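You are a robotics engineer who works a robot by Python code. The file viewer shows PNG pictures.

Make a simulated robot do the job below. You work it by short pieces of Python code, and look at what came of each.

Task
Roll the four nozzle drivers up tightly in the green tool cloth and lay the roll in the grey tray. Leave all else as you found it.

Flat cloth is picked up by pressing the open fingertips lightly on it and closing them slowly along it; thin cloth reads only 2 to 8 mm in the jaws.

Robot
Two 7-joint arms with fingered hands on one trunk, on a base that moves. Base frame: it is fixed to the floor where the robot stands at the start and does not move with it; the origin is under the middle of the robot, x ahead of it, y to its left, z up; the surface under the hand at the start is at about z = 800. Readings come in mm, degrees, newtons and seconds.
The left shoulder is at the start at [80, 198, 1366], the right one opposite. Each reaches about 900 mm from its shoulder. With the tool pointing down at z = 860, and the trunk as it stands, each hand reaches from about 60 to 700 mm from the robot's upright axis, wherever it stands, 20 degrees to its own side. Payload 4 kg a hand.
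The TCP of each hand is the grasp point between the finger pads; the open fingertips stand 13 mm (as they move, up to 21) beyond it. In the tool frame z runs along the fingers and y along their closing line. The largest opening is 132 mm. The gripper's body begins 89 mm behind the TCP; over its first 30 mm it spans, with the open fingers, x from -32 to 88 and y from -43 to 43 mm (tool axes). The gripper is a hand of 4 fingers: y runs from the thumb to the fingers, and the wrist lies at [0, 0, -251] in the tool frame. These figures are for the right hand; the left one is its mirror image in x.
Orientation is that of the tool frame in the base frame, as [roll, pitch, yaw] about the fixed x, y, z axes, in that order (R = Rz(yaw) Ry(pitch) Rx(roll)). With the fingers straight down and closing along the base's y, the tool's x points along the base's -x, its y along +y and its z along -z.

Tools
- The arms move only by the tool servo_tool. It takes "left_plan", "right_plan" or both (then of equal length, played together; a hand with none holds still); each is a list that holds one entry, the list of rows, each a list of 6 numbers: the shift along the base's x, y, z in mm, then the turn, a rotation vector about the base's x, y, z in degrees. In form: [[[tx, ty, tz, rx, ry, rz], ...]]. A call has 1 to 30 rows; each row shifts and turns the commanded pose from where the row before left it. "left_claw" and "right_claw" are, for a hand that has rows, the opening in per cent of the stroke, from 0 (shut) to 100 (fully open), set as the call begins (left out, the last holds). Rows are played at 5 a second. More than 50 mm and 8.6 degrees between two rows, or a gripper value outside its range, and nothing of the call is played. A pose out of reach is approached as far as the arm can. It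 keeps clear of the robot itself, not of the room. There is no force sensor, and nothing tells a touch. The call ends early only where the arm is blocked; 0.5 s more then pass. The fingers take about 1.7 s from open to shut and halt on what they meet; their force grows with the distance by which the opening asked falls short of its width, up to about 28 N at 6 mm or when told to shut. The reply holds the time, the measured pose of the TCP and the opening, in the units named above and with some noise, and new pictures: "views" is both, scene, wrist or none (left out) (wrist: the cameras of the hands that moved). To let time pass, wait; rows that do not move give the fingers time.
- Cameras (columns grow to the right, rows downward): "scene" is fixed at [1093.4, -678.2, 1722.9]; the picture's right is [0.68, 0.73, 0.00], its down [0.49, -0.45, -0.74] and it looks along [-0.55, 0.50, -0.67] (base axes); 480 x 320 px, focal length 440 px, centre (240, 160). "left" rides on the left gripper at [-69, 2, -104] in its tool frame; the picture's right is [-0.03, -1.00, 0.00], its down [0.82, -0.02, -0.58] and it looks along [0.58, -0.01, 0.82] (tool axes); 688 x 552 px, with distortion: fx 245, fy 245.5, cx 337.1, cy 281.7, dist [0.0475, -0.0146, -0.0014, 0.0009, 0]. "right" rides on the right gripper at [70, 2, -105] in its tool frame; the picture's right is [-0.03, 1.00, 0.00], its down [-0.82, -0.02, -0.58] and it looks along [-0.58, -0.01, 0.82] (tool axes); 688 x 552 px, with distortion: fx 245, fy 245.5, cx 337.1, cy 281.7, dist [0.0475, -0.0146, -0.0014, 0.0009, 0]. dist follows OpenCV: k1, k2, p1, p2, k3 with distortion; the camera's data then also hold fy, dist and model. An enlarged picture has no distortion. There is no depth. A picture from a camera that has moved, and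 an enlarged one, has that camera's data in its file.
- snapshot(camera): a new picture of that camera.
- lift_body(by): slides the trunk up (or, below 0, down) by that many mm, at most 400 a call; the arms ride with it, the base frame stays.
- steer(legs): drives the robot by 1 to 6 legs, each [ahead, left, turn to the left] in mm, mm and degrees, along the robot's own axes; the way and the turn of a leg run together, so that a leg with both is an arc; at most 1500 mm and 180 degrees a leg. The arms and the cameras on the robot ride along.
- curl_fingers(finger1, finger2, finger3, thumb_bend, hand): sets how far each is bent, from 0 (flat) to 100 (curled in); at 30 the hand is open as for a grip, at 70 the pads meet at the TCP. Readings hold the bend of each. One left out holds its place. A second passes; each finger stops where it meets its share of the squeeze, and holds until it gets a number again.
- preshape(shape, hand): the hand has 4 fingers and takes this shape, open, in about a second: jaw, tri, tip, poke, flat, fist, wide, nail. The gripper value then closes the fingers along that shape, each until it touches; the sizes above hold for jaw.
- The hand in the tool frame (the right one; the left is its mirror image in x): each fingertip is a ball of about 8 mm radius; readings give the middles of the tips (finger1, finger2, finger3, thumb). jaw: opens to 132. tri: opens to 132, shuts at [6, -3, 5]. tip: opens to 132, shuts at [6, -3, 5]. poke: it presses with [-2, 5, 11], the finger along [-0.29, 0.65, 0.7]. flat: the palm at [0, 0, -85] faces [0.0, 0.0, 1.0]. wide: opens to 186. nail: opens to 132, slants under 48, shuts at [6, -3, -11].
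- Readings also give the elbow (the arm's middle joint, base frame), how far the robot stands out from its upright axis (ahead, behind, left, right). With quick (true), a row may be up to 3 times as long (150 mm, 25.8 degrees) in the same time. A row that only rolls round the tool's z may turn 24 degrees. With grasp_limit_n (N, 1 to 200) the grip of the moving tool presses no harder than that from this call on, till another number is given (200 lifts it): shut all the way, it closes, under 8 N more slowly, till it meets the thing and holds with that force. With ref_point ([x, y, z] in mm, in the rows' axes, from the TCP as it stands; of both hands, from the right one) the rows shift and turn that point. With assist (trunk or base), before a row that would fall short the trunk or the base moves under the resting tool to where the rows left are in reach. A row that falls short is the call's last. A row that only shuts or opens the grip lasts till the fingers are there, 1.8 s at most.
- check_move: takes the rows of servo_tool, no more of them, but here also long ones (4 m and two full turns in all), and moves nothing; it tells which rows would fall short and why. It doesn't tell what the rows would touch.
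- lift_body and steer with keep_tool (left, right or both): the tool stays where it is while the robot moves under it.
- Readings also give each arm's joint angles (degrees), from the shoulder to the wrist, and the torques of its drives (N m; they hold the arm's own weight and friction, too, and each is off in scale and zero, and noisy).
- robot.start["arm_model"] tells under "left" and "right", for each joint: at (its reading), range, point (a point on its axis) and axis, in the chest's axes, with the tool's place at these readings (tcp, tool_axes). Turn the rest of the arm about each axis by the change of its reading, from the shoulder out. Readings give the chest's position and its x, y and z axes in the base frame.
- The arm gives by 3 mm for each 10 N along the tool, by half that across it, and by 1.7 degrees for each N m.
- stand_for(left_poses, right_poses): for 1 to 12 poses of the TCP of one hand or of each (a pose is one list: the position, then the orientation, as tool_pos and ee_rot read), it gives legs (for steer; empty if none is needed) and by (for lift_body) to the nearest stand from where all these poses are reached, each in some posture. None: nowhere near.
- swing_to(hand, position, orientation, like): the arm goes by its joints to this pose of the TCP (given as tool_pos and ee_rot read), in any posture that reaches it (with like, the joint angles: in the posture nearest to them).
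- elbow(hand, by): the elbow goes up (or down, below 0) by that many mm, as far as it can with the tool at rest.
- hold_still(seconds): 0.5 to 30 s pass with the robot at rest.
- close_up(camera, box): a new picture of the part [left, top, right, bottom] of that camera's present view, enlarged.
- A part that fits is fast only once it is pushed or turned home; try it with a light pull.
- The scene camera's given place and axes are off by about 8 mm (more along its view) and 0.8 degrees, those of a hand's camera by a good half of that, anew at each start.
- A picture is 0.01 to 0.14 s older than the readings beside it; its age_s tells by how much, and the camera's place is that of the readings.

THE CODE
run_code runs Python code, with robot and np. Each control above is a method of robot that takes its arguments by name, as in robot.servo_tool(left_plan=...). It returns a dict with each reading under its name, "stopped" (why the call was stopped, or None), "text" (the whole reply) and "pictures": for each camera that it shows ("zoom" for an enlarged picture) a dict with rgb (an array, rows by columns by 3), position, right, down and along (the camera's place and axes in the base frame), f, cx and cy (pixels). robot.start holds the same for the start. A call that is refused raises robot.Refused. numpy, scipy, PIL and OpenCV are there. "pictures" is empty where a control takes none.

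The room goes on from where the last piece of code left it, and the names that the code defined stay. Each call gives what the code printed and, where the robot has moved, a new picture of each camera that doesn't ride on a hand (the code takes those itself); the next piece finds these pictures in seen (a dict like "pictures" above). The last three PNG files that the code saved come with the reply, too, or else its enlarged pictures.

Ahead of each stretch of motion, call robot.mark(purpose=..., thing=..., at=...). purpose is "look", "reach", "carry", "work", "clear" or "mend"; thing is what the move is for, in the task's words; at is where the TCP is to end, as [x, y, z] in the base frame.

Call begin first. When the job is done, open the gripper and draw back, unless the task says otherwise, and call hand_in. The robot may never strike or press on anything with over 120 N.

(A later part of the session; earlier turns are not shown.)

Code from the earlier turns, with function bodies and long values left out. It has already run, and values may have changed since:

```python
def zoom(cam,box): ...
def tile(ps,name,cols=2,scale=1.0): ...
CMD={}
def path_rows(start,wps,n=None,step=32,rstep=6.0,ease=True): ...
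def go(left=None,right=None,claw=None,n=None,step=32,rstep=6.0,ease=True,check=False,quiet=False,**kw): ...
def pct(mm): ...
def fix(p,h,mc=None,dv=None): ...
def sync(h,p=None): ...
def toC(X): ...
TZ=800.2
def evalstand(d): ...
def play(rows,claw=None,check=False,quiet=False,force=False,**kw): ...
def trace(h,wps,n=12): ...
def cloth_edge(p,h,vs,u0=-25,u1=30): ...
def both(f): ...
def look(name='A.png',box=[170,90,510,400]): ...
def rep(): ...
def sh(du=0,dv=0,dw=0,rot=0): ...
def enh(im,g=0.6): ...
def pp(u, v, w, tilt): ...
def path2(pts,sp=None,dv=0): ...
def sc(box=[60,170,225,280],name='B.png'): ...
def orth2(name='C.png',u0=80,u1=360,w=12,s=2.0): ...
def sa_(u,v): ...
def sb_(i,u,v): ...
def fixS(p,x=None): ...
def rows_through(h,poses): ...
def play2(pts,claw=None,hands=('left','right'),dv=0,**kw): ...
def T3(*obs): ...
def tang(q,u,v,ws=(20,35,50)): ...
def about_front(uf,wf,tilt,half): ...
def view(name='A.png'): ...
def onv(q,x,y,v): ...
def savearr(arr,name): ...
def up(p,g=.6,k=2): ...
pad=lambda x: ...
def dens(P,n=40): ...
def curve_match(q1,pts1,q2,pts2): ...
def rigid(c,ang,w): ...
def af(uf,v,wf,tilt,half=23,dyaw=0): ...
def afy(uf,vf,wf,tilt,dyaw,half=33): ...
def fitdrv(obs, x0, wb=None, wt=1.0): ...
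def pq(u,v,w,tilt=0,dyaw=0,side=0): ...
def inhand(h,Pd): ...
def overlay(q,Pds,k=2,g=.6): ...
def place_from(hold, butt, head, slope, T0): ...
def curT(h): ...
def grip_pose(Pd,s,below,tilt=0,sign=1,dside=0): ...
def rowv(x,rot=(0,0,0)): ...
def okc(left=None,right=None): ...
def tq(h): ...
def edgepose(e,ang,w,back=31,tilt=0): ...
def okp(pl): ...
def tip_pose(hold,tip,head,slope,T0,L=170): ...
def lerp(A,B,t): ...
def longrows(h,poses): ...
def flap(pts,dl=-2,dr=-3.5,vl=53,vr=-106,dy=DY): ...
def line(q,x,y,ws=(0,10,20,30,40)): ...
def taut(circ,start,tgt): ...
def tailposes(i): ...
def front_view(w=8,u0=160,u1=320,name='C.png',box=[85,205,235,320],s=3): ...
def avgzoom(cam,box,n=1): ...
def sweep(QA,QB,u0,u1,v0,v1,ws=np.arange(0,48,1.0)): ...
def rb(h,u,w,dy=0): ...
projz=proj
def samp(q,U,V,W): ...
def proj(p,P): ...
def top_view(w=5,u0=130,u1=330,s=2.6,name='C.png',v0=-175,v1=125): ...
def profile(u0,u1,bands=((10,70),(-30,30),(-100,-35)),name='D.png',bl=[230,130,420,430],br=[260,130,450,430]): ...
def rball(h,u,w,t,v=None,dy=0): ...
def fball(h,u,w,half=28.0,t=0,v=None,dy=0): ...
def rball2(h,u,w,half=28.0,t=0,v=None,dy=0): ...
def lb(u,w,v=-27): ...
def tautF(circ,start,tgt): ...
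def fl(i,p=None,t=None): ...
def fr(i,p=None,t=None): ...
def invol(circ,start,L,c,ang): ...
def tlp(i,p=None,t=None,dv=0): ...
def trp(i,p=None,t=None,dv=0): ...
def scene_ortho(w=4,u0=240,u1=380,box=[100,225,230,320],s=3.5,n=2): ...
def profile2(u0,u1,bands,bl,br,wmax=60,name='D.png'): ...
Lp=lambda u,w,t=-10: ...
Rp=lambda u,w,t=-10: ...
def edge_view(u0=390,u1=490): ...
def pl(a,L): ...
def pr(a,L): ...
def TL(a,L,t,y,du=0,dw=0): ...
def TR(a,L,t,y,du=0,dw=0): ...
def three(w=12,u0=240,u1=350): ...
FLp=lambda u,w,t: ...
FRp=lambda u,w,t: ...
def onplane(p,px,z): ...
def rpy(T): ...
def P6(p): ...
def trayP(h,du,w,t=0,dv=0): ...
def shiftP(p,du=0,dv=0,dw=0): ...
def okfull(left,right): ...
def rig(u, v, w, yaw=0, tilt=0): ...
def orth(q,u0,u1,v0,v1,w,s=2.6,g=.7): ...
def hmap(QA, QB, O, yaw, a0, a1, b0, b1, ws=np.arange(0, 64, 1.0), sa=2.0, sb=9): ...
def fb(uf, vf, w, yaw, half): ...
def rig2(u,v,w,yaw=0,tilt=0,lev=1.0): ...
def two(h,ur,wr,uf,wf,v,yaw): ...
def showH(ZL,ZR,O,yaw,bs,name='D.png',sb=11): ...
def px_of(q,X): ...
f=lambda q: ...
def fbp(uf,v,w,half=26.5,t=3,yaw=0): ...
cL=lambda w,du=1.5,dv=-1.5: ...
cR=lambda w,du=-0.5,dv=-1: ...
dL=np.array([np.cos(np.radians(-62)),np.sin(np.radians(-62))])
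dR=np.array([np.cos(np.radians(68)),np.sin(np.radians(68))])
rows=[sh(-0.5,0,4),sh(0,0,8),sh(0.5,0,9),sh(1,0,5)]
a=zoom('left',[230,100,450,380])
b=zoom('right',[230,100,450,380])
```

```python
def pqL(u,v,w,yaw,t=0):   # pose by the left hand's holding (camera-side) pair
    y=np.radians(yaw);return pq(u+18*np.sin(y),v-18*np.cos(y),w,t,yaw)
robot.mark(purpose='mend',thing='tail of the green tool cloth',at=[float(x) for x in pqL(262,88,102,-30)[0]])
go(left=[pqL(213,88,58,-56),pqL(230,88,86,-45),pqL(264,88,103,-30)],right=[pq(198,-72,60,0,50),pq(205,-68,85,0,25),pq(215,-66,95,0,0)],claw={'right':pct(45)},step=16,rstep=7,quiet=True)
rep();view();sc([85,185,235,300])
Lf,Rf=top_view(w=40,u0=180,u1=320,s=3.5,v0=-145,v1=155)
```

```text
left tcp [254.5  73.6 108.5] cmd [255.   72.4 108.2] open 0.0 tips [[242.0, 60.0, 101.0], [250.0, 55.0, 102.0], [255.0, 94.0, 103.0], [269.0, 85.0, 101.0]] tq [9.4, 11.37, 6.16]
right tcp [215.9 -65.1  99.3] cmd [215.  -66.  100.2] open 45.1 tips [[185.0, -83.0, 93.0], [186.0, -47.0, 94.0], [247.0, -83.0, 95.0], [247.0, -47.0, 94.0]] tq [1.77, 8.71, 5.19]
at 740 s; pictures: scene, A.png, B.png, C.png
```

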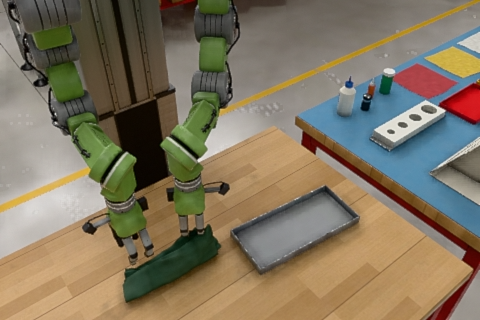

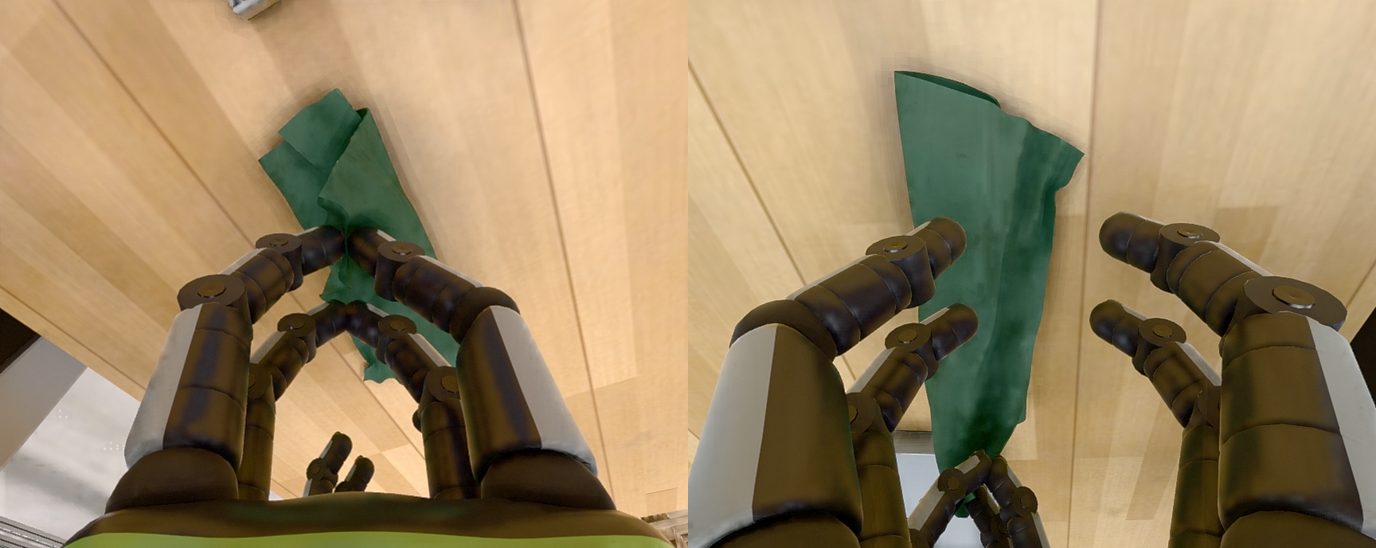

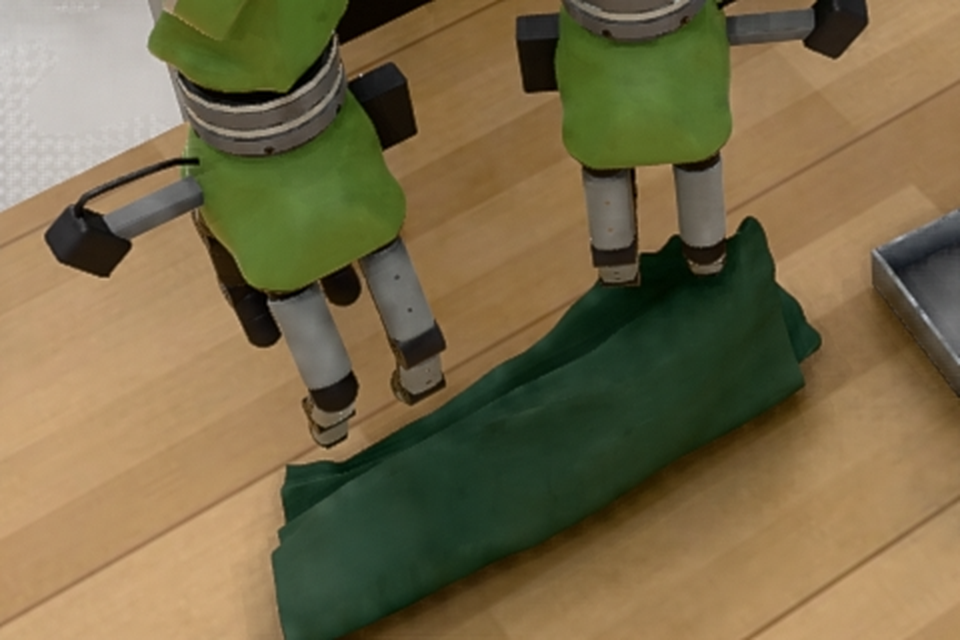

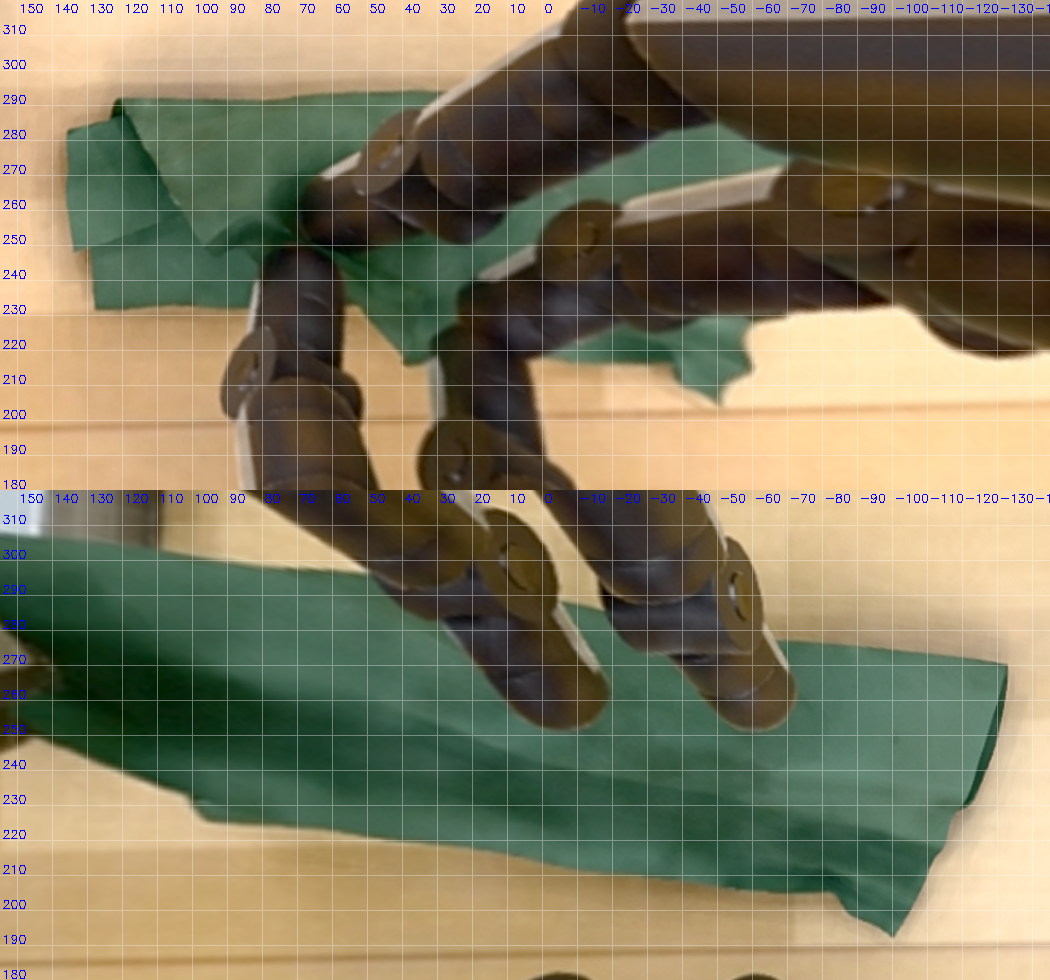

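```python
S=fixS(zoom('scene',[85,185,235,300]))
print(S['rgb'].shape)
def green(q):
    im=q['rgb'].astype(float);return (im[...,1]>im[...,0]*1.25)&(im[...,1]>25)
Rz_=fix(zoom('right',[230,80,430,420]),'right');G=green(Rz_)
def inmask(q,G,X):
    x,y=projz(q,X[None]);x=int(round(x[0]));y=int(round(y[0]))
    return G[y,x] if 0<=y<G.shape[0] and 0<=x<G.shape[1] else None
k=S['rgb'].shape[1]/960
for px in [(286,466),(335,463),(400,429),(470,389),(530,349),(570,310),(600,284)]:
    out=None
    for w in np.arange(0,110,1.0):
        X=onplane(S,(px[0]*k,px[1]*k),TZ+w)
        if inmask(Rz_,G,X): out=np.round(toC(X),0);break
    print(px,out)
```

```text
(320, 480, 3)
(286, 466) [189. -92.   8.]
(335, 463) [202. -74.  10.]
(400, 429) [204. -43.  12.]
(470, 389) [210.  -9.  20.]
(530, 349) [217.  19.  35.]
(570, 310) [221.  40.  52.]
(600, 284) [224.  55.  61.]
at 740 s; pictures: 1968_zoom.png, 1969_zoom.png
```

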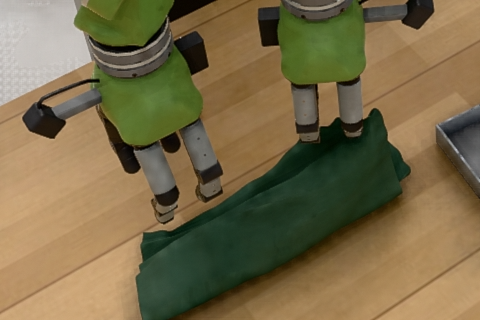

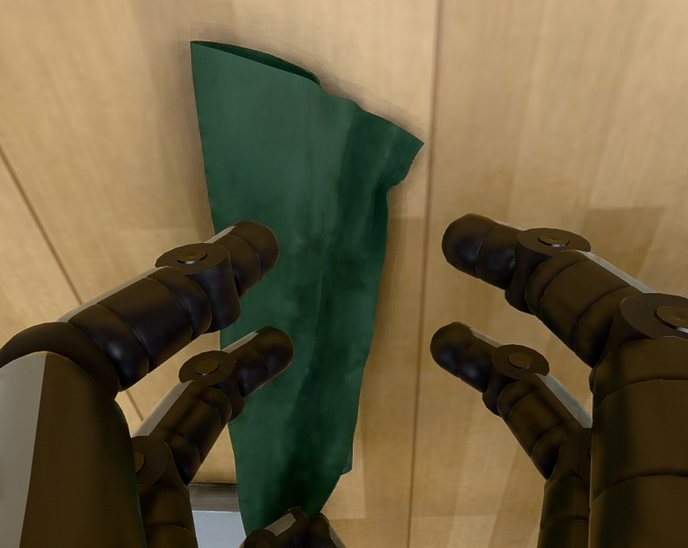

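```python
def rb(u,w,S_,t=-30,v=-42,yaw=-8):
    a=np.radians(t);y=np.radians(yaw);d=S_/2*np.cos(a);return pq(u+d*np.cos(y),v+d*np.sin(y),w-S_/2*np.sin(a),t,yaw)
W1=[rb(180,45,88,-18),rb(186,16,88,-31),rb(192,9,88,-31),rb(204,9,88,-31),rb(212,11,88,-31)]
W2=[rb(214,19,72),rb(216,28,56),rb(220,37,40),rb(225,44,25),rb(229,47,16),rb(229,47,16)]
print(okc(right=W1+W2[:-1]))
robot.mark(purpose='mend',thing='tail of the green tool cloth',at=[float(x) for x in W2[-1][0]])
go(right=W1,claw={'right':pct(71)},step=14,quiet=True)
rep();view();sc([85,185,235,300])
```

```text
ok
left tcp [252.6  74.  108.7] cmd [255.   72.4 108.2] open 0.0 tips [[240.0, 61.0, 102.0], [248.0, 56.0, 102.0], [253.0, 94.0, 103.0], [268.0, 86.0, 102.0]] tq [9.44, 11.22, 5.67]
right tcp [246.1 -44.1  37.9] cmd [246.7 -46.9  38.1] open 70.3 tips [[210.0, -57.0, 11.0], [215.0, -21.0, 11.0], [283.0, -68.0, 55.0], [288.0, -32.0, 55.0]] tq [-2.32, 5.64, 6.01]
at 743 s; pictures: scene, A.png, B.png
```

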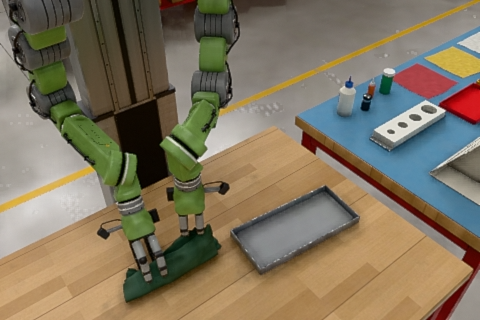

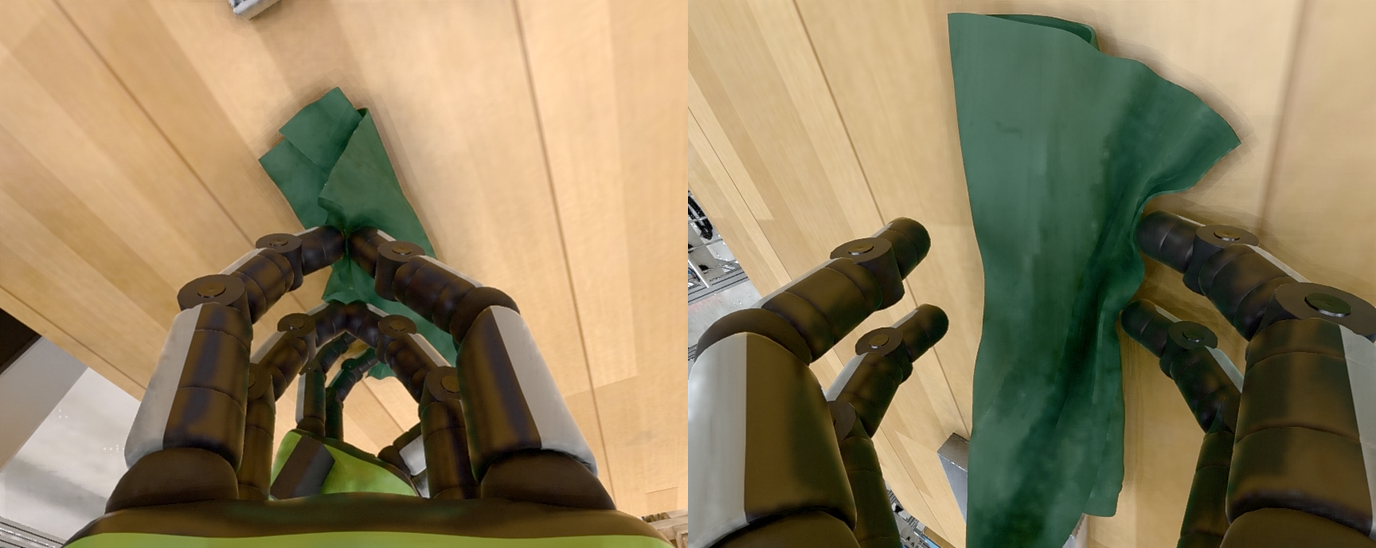

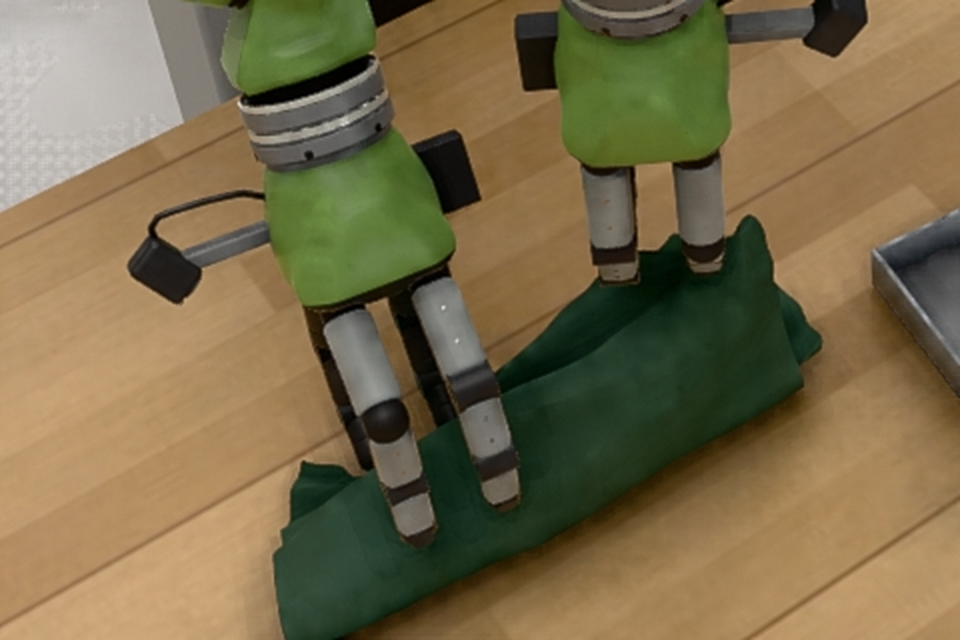

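```python
W2=[rb(215,17,78),rb(218,24,63),rb(222,31,48),rb(227,37,33),rb(232,41,20),rb(234,42,16),rb(234,42,16)]
play({'right':rows_through('right',W2)},claw={'right':0},quiet=True,grasp_limit_n=14)
rep();view();sc([85,185,235,300])
```

```text
left tcp [252.6  74.  108.7] cmd [255.   72.4 108.2] open 0.0 tips [[240.0, 61.0, 102.0], [248.0, 56.0, 102.0], [253.0, 94.0, 103.0], [268.0, 86.0, 102.0]] tq [9.95, 11.28, 5.33]
right tcp [238.6 -41.9  50.6] cmd [238.3 -42.6  50.5] open 19.2 tips [[225.0, -58.0, 37.0], [227.0, -22.0, 37.0], [253.0, -62.0, 55.0], [260.0, -26.0, 55.0]] tq [-2.06, 5.35, 5.84]
at 746 s; pictures: scene, A.png, B.png
```

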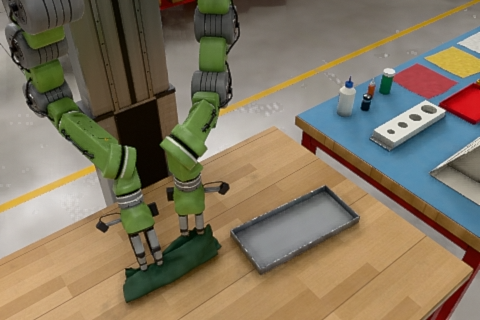

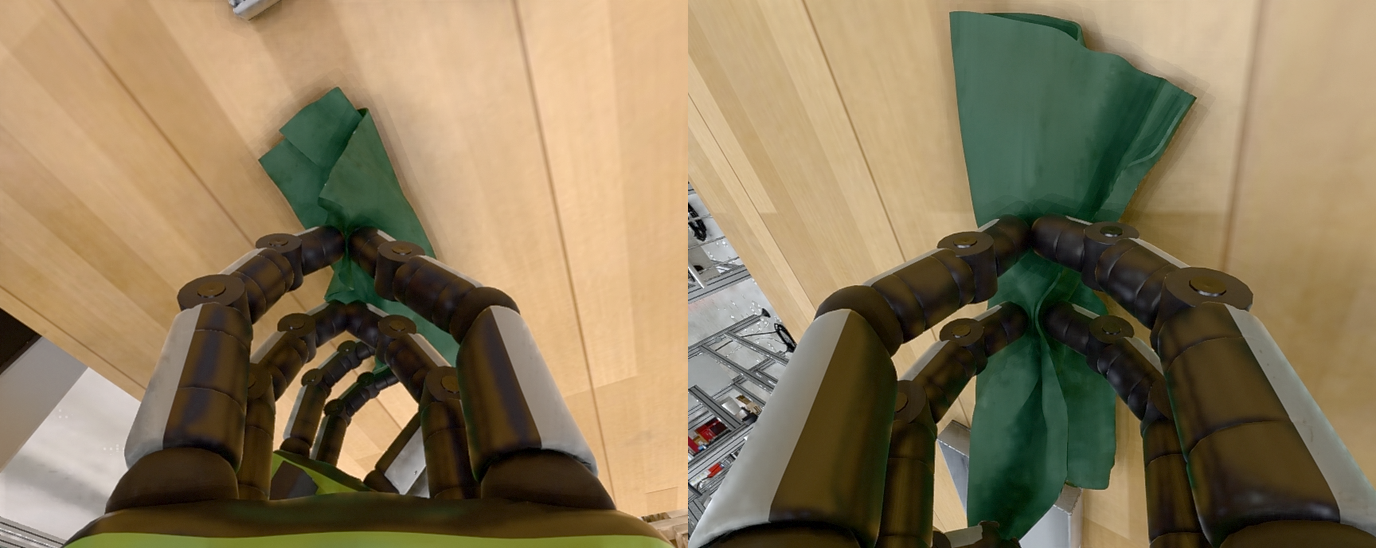

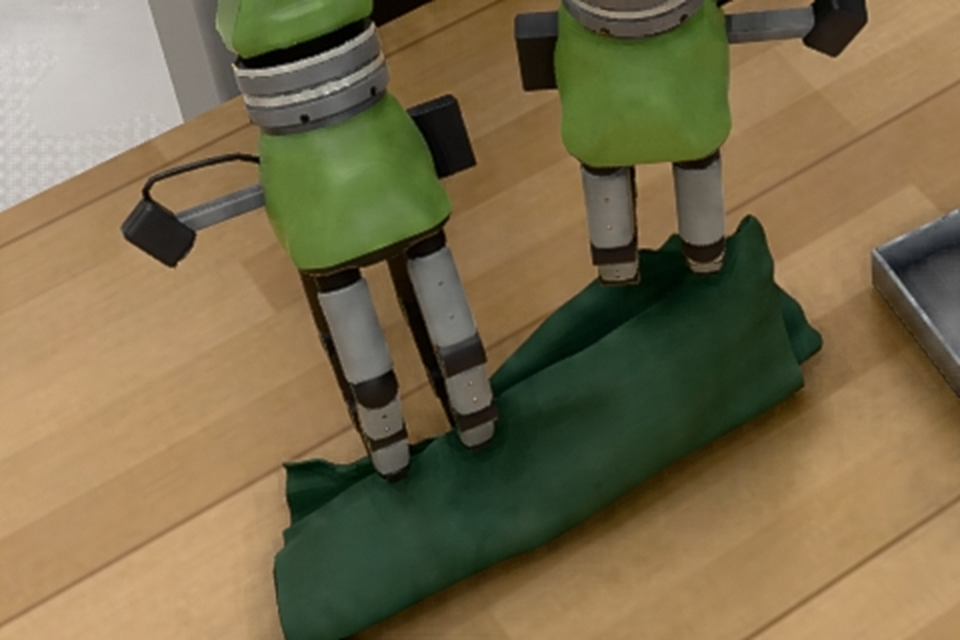

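```python
Lw=[pqL(275,89,105,-28),pqL(290,91,105,-24),pqL(322,94,98,-16),pqL(355,96,76,-8),pqL(380,97,48,-2),pqL(392,98,30,0)]
Rw=[pq(238,-44,66,-26,-6),pq(258,-47,86,-18,-4),pq(298,-49,92,-9,-2),pq(338,-50,72,-3,0),pq(362,-50,46,0,0),pq(374,-50,30,0,0)]
robot.mark(purpose='mend',thing='tail of the green tool cloth',at=[float(x) for x in Lw[-1][0]])
n=18
rowsL=path_rows(CMD['left'],Lw,n);rowsR=path_rows(CMD['right'],Rw,n)
# keep the two hands in step: same waypoint times
def steprows(h,W,per):
    cur=CMD[h];poses=[]
    for w_,k in zip(W,per):
        for j in range(1,k+1): poses.append(lerp(cur,w_,j/k))
        cur=w_
    return rows_through(h,poses)
per=[2,2,3,3,2,2]
play({'left':steprows('left',Lw,per),'right':steprows('right',Rw,per)},quiet=True)
rep();view();sc([95,205,245,320])
Lf,Rf=top_view(w=4,u0=200,u1=440,s=2.6,v0=-145,v1=155)
```

```text
left tcp [390.9  79.5  37. ] cmd [392.   80.   35.2] open 0.0 tips [[382.0, 97.0, 31.0], [386.0, 62.0, 30.0], [396.0, 61.0, 30.0], [398.0, 97.0, 30.0]] tq [15.23, 11.83, 5.63]
right tcp [374.1 -47.6  34. ] cmd [374.  -50.   35.2] open 0.0 tips [[369.0, -65.0, 27.0], [366.0, -29.0, 27.0], [377.0, -65.0, 28.0], [380.0, -30.0, 27.0]] tq [9.99, 11.45, 5.39]
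at 753 s; pictures: scene, A.png, B.png, C.png
```

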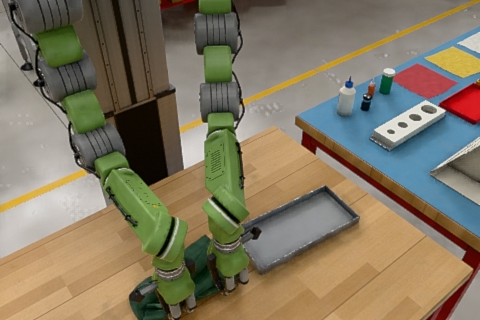

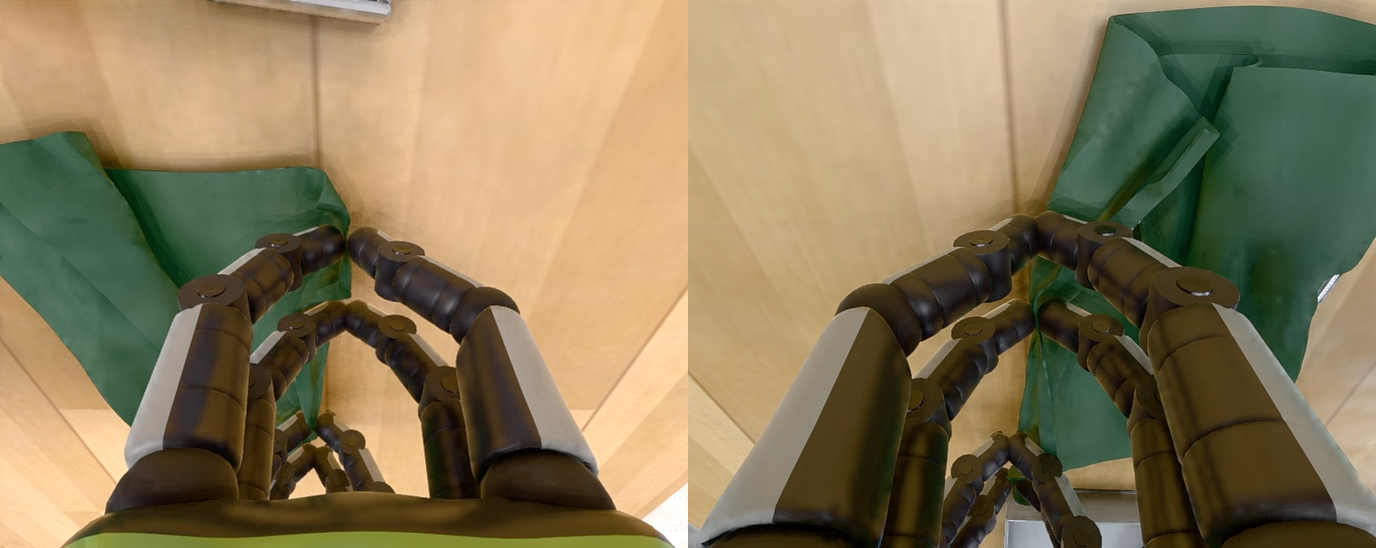

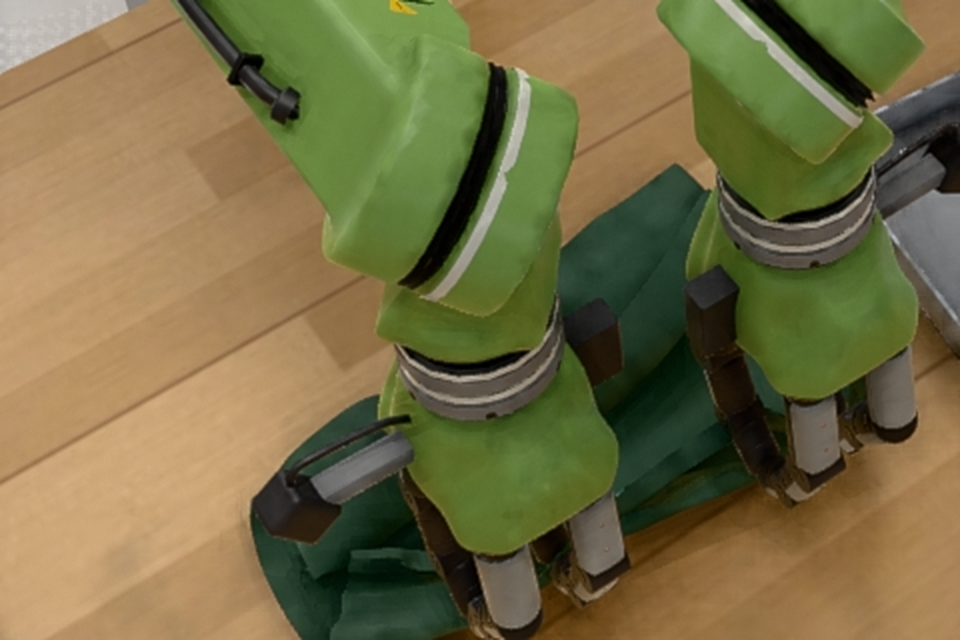

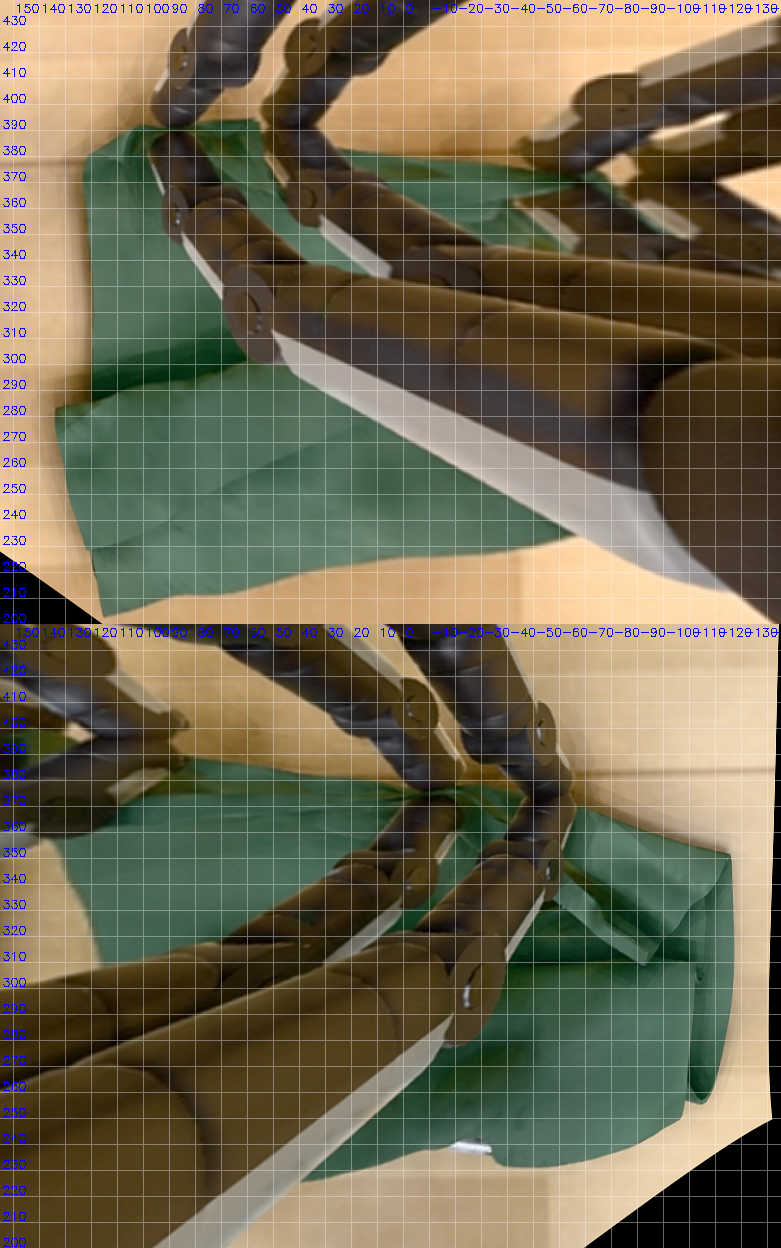

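```python
go(left=[pqL(438,96,28,0),pqL(436,96,19,0),pqL(426,96,13,0)],right=[pq(424,-52,28,0,0),pq(422,-52,19,0,0),pq(412,-52,13.5,0,0)],step=13,quiet=True)
robot.mark(purpose='clear',thing='tail of the green tool cloth',at=[float(x) for x in pq(400,70,70)[0]])
go(left=[pqL(434,96,13,0),pqL(452,96,14,0),pqL(456,94,40,0),pq(420,70,72)],right=[pq(420,-52,13.5),pq(438,-52,14),pq(442,-54,40),pq(412,-66,72)],claw={'left':pct(30),'right':pct(30)},step=16,quiet=True)
rep();view();sc([105,205,255,320])
Lf,Rf=top_view(w=4,u0=230,u1=490,s=2.6,v0=-145,v1=155)
```

```text
left hand would fall short: row 3 (row 3: the arm is stretched; short by 4.0 mm and 0.0 degrees; another posture of the arm reaches the last pose; with assist the robot looks for a place from which the rows are in reach)
left fingertips at the last pose, as now bent (base frame): [[668.0, -299.0, 872.0], [669.0, -335.0, 871.0], [679.0, -336.0, 871.0], [684.0, -301.0, 871.0]]
right fingertips at the last pose, as now bent (base frame): [[647.0, -469.0, 870.0], [649.0, -433.0, 870.0], [663.0, -435.0, 870.0], [656.0, -470.0, 871.0]]
Traceback (most recent call last):
  File "code341", line 3, in <module>
    go(left=[pqL(434,96,13,0),pqL(452,96,14,0),pqL(456,94,40,0),pq(420,70,72)],right=[pq(420,-52,13.5),pq(438,-52,14),pq(442,-54,40),pq(412,-66,72)],claw={'left':pct(30),'right':pct(30)},step=16,quiet=True)
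    ~~^^^^^^^^^^^^^^^^^^^^^^^^^^^^^^^^^^^^^^^^^^^^^^^^^^^^^^^^^^^^^^^^^^^^^^^^^^^^^^^^^^^^^^^^^^^^^^^^^^^^^^^^^^^^^^^^^^^^^^^^^^^^^^^^^^^^^^^^^^^^^^^^^^^^^^^^^^^^^^^^^^^^^^^^^^^^^^^^^^^^^^^^^^^^^^^^^^^^^^^^
  File "code8", line 49, in go
    return play(rows,claw,check,quiet,**kw)
  File "code61", line 9, in play
    print(t);raise RuntimeError('check failed, nothing moved')
             ^^^^^^^^^^^^^^^^^^^^^^^^^^^^^^^^^^^^^^^^^^^^^^^^^
RuntimeError: check failed, nothing moved
at 759 s; pictures: scene
```

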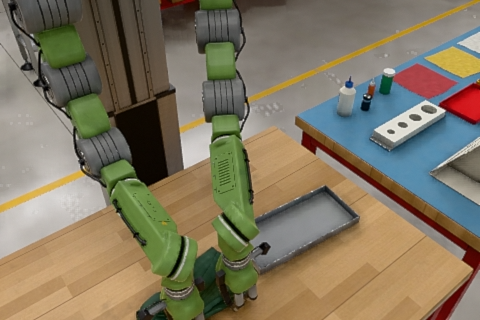

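```python
go(left=[pqL(432,96,13,0),pqL(440,96,15,0),pqL(440,94,42,0),pq(410,72,72)],right=[pq(418,-52,13.5),pq(428,-52,15),pq(430,-54,42),pq(404,-62,72)],claw={'left':pct(30),'right':pct(30)},step=16,quiet=True)
rep();view();sc([105,205,255,320])
Lf,Rf=top_view(w=4,u0=230,u1=490,s=2.6,v0=-145,v1=155)
```

```text
left tcp [408.   71.7  76.7] cmd [410.   72.   77.2] open 31.5 tips [[385.0, 54.0, 72.0], [385.0, 90.0, 72.0], [431.0, 54.0, 72.0], [431.0, 90.0, 72.0]] tq [16.56, 12.1, 5.55]
right tcp [406.3 -58.9  76.9] cmd [404.  -62.   77.2] open 31.0 tips [[384.0, -77.0, 71.0], [382.0, -40.0, 71.0], [430.0, -77.0, 71.0], [431.0, -41.0, 72.0]] tq [12.02, 11.15, 4.88]
at 763 s; pictures: scene, A.png, B.png, C.png
```

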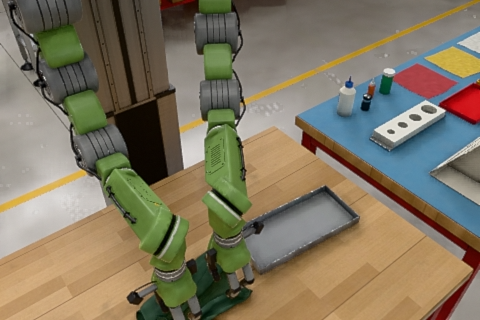

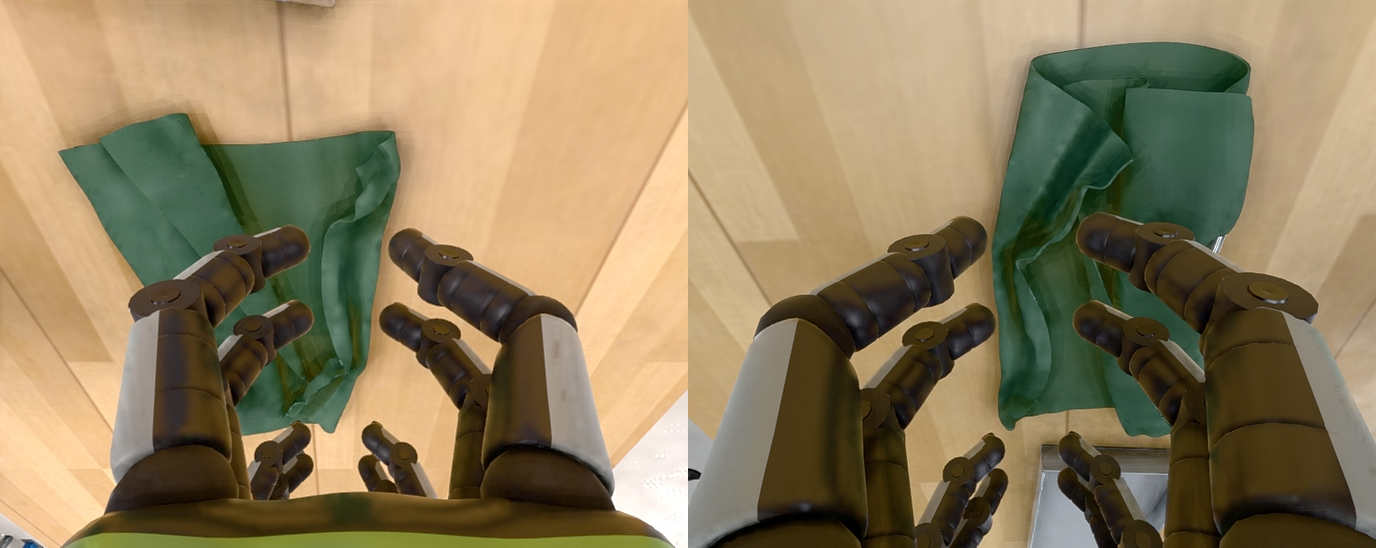

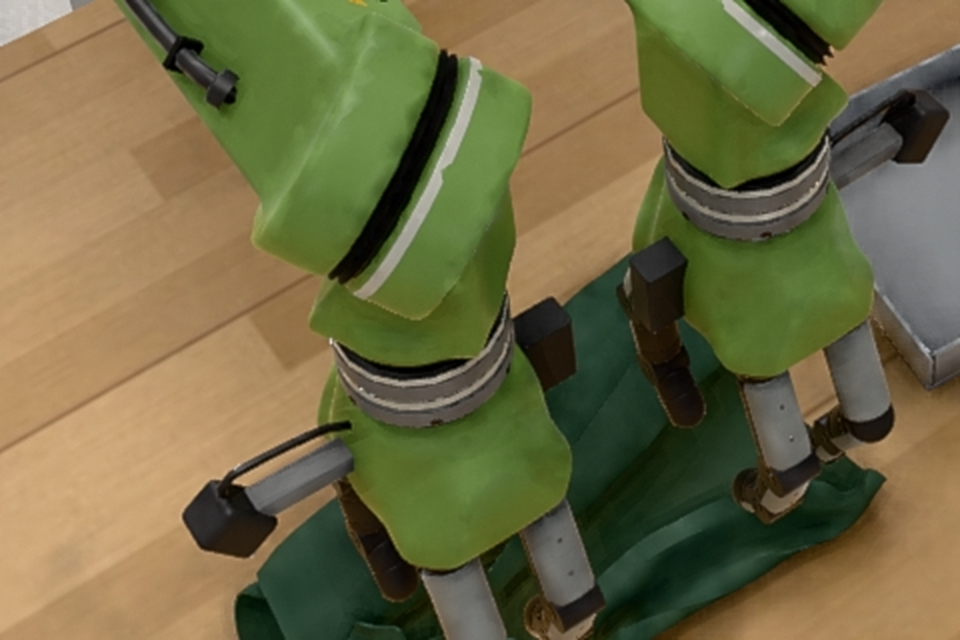

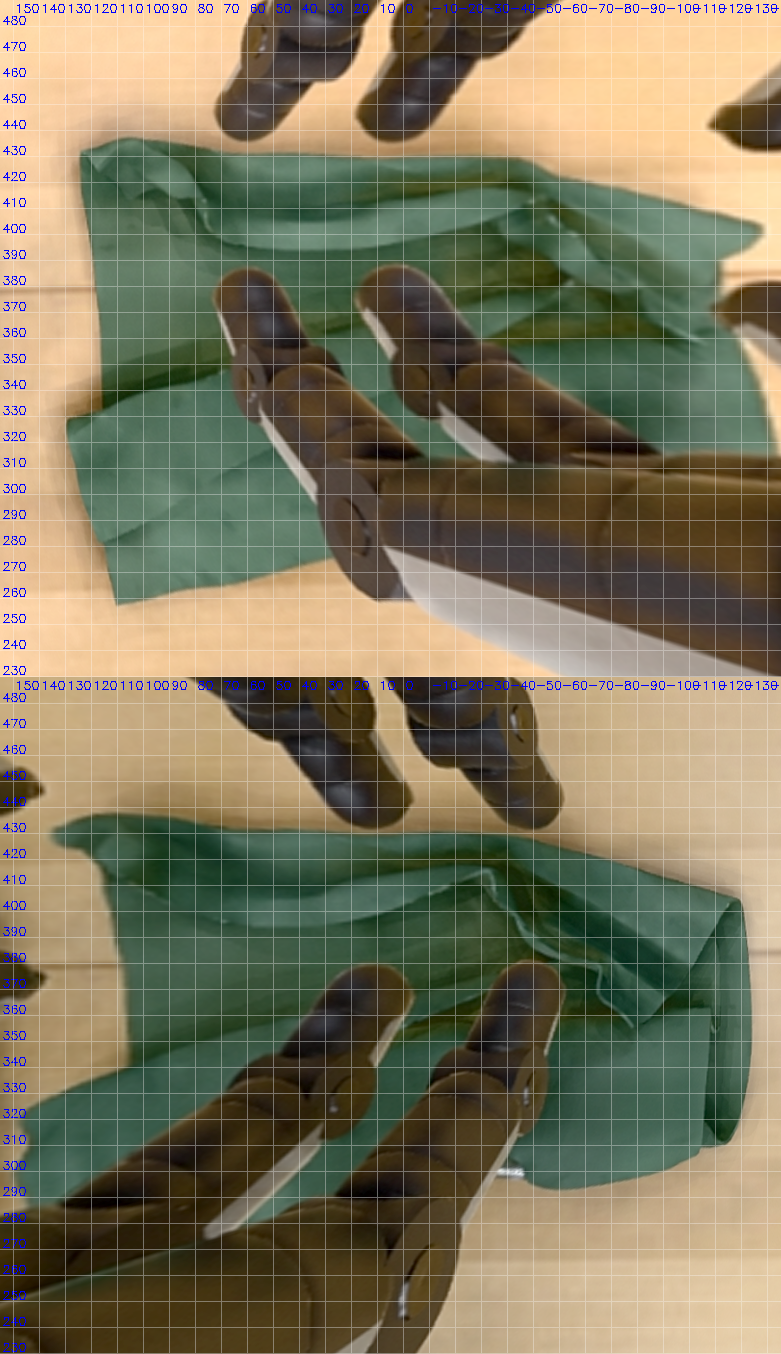

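```python
def testset(dub,dvb,dz):
    S_=lambda p:shiftP(p,-dub,-dvb,dz);res=[]
    sets={'far':([pq(475,70,40),pq(475,70,8)],[pq(475,-60,40),pq(475,-60,8)]),
          'near':([pq(170,70,40),pq(170,70,8)],[pq(170,-75,40),pq(170,-75,8)]),
          'flap':([pq(300,70,70,24),pq(335,75,36,28)],[pq(310,-70,70,24),pq(350,-70,36,28)]),
          'tail':([pq(260,60,70,-18),pq(235,58,25,-22)],[pq(265,-62,70,-18),pq(240,-62,25,-22)]),
          'tray':([trayP('left',30,70),trayP('left',0,22,20)],[trayP('right',30,70),trayP('right',0,22,20)])}
    for k,(L_,R_) in sets.items():
        t=okfull([S_(p) for p in L_],[S_(p) for p in R_]);res.append(k+':'+('ok' if 'every row' in t else t[:5]+t[t.find('('):][:60]))
    return res
for c in [(0,0,0),(0,0,80),(0,-40,60),(30,0,60),(30,-40,0),(30,0,0),(40,0,40)]: print(c,testset(*c))
```

```text
(0, 0, 0) ['far:left (row 4: the arm is stretched; short by 15.0 mm and 0.0 degre', 'near:ok', 'flap:left (row 8: the arm is stretched; short by 10.0 mm and 1.0 degre', 'tail:ok', 'tray:right(row 18: joint 5 at its end (1 is at the shoulder); short by']
(0, 0, 80) ['far:ok', 'near:ok', 'flap:ok', 'tail:ok', 'tray:ok']
(0, -40, 60) ['far:ok', 'near:ok', 'flap:ok', 'tail:ok', 'tray:ok']
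(30, 0, 60) ['far:ok', "near:right(row 9: the arm would meet the robot's body; short by 10.0 m", 'flap:ok', 'tail:ok', 'tray:ok']
(30, -40, 0) ['far:ok', 'near:ok', 'flap:ok', 'tail:ok', 'tray:right(row 20: joint 5 at its end (1 is at the shoulder); short by']
(30, 0, 0) ['far:left (row 5: the arm is stretched; short by 6.0 mm and 0.0 degree', "near:right(row 8: the arm would meet the robot's body; short by 10.0 m", 'flap:ok', 'tail:ok', 'tray:ok']
(40, 0, 40) ['far:ok', "near:right(row 8: the arm would meet the robot's body; short by 21.0 m", 'flap:ok', "tail:right(row 11: the arm would meet the robot's body; short by 17.0 ", 'tray:ok']
at 763 s; pictures: scene
```

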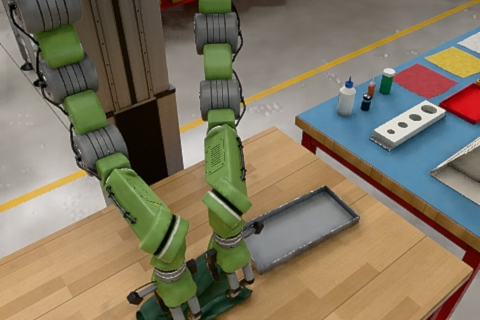

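```python
robot.mark(purpose='mend',thing='far edge of the green tool cloth',at=[float(x) for x in pq(415,45,10)[0]])
r=robot.lift_body(by=-80,keep_tool='both');LAST=r;print(r['stopped'],r['chest position'])
sync('left');sync('right');rep()
a=avgzoom('left',[270,130,430,400],3);b=avgzoom('right',[340,70,500,280],3) if False else avgzoom('right',[300,70,470,300],3);tile([enh(a['rgb'],.55),enh(b['rgb'],.55)],'A.png')
a=avgzoom('left',[290,300,400,400],3);savearr(enh(a['rgb'],.55),'B.png')
```

```text
None [157.2, -183.9, 1332.0]
left sync by [-0.8  0.9 -1.1]
right sync by [2.1 1.7 0.1]
left tcp [408.5  71.4  76.4] cmd [409.1  72.8  76.1] open 31.5 tips [[385.0, 54.0, 72.0], [386.0, 90.0, 72.0], [432.0, 54.0, 72.0], [431.0, 89.0, 71.0]] tq [16.75, 12.73, 5.4]
right tcp [406.3 -59.3  76.7] cmd [405.9 -60.1  77.3] open 31.0 tips [[384.0, -77.0, 71.0], [382.0, -41.0, 71.0], [430.0, -78.0, 71.0], [430.0, -42.0, 73.0]] tq [11.58, 11.82, 5.07]
at 765 s; pictures: scene, A.png, B.png
```

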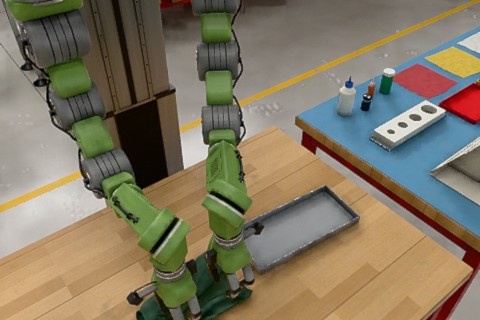

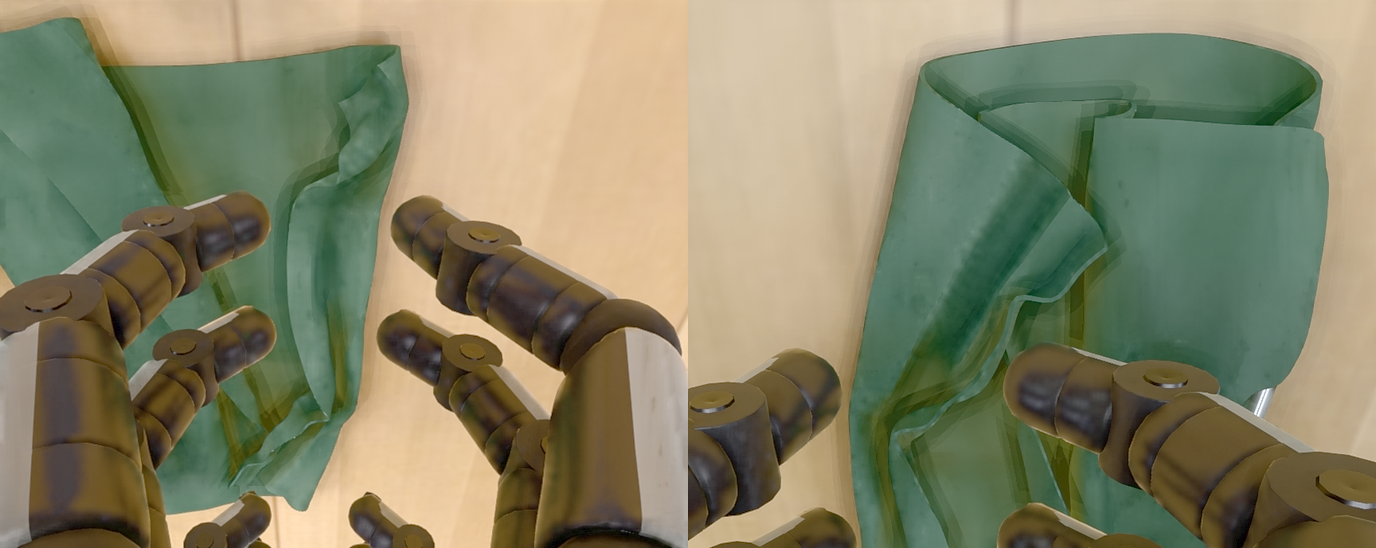

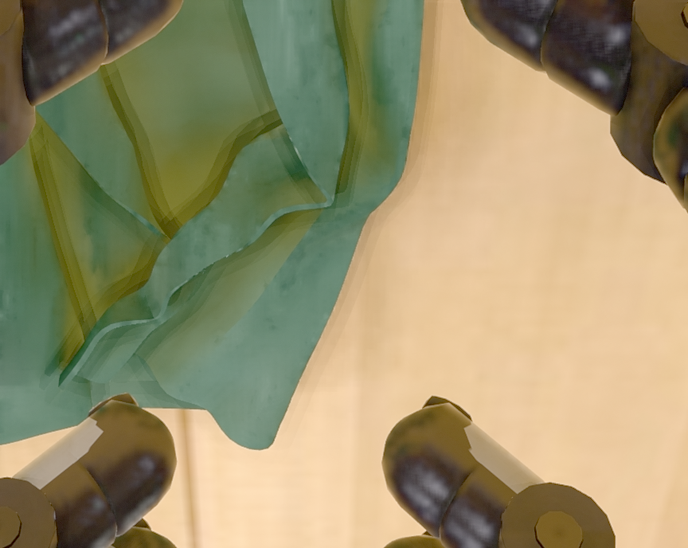

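```python
def ray(p,px):
    d=np.array(p['along'])+(px[0]-p['cx'])/p['f']*np.array(p['right'])+(px[1]-p['cy'])/p['f']*np.array(p['down']);return np.array(p['position']),d/np.linalg.norm(d)
def tri(*rs):
    A_=sum(np.eye(3)-np.outer(d,d) for o,d in rs);b_=sum((np.eye(3)-np.outer(d,d))@o for o,d in rs);X=np.linalg.solve(A_,b_)
    return np.round(toC(X),1),round(float(max(np.linalg.norm(np.cross(X-o,d)) for o,d in rs)),1)
Za=fix(zoom('left',[290,300,400,400]),'left');Zb=fix(zoom('right',[300,70,470,300]),'right')
for pa,pb in [((330,205),(212,432)),((165,315),(330,298)),((60,383),(420,250))]: print(tri(ray(Za,pa),ray(Zb,pb)))
Zc=fix(avgzoom('left',[320,130,410,230],3),'left');Zd=fix(avgzoom('right',[290,335,380,435],3),'right');tile([enh(Zc['rgb'],.55),enh(Zd['rgb'],.55)],'A.png')
```

```text
(array([413.8, -40.5,  17.7]), 1.1)
(array([381.4, -78.1,  14. ]), 1.6)
(array([360.8, -91.2,  21. ]), 1.1)
at 765 s; pictures: A.png
```

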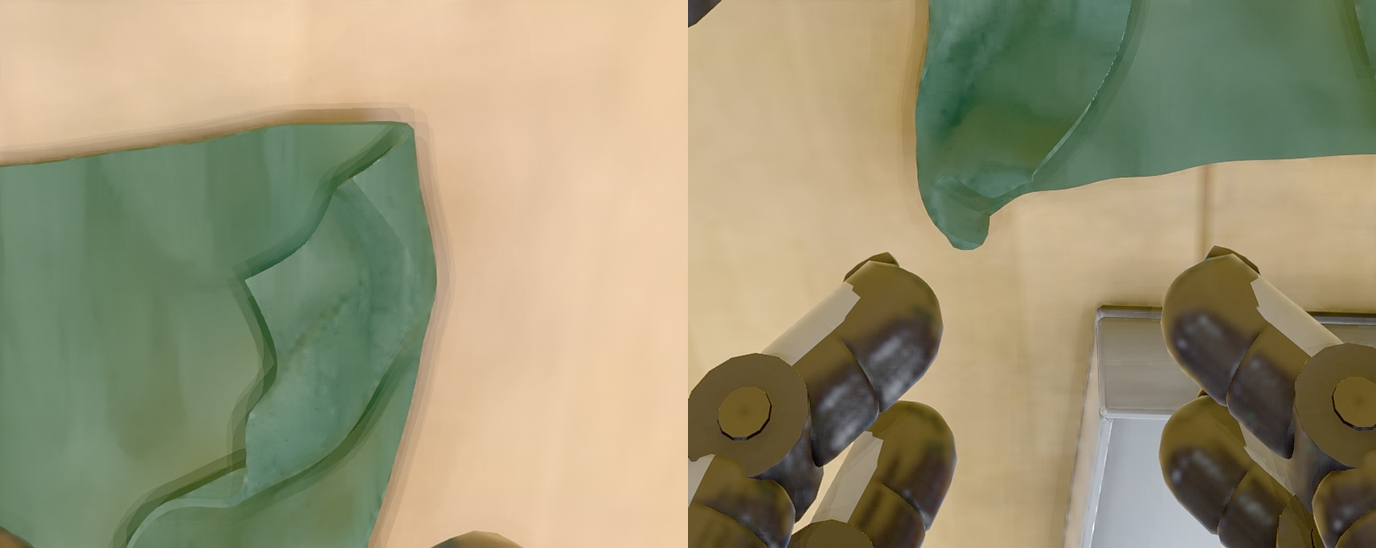

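```python
robot.mark(purpose='mend',thing='far edge of the green tool cloth',at=[float(x) for x in pq(398,-58,12.5,0,-41)[0]])
go(left=[pq(409,82,60,0,0)],right=[pq(399,-59,40,0,-38),pq(398.5,-58.5,22,0,-41),pq(398.5,-58.5,12.5,0,-41)],claw={'right':pct(17)},step=14,rstep=7,quiet=True)
rep();view('D.png')
play({'right':[sh(0)]*3},claw={'right':0},quiet=True,grasp_limit_n=12)
rep()
b=avgzoom('right',[270,140,410,360],2);savearr(enh(b['rgb'],.6),'A.png')
```

```text
left tcp [408.   81.3  66.3] cmd [409.   82.   65.2] open 31.5 tips [[385.0, 64.0, 62.0], [385.0, 100.0, 61.0], [431.0, 64.0, 62.0], [431.0, 99.0, 61.0]] tq [16.41, 12.21, 5.33]
right tcp [396.  -57.   17.8] cmd [398.5 -58.5  17.7] open 16.1 tips [[372.0, -60.0, 13.0], [396.0, -81.0, 12.0], [395.0, -32.0, 12.0], [420.0, -54.0, 14.0]] tq [11.06, 11.34, 5.23]
left tcp [407.9  81.3  66.4] cmd [409.   82.   65.2] open 31.5 tips [[385.0, 64.0, 62.0], [385.0, 100.0, 62.0], [431.0, 64.0, 62.0], [431.0, 99.0, 61.0]] tq [15.53, 11.96, 5.17]
right tcp [395.7 -56.9  18. ] cmd [398.5 -58.5  17.7] open 0.0 tips [[377.0, -65.0, 11.0], [390.0, -76.0, 12.0], [402.0, -38.0, 11.0], [414.0, -50.0, 10.0]] tq [11.12, 10.62, 5.27]
at 769 s; pictures: scene, D.png, A.png
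```

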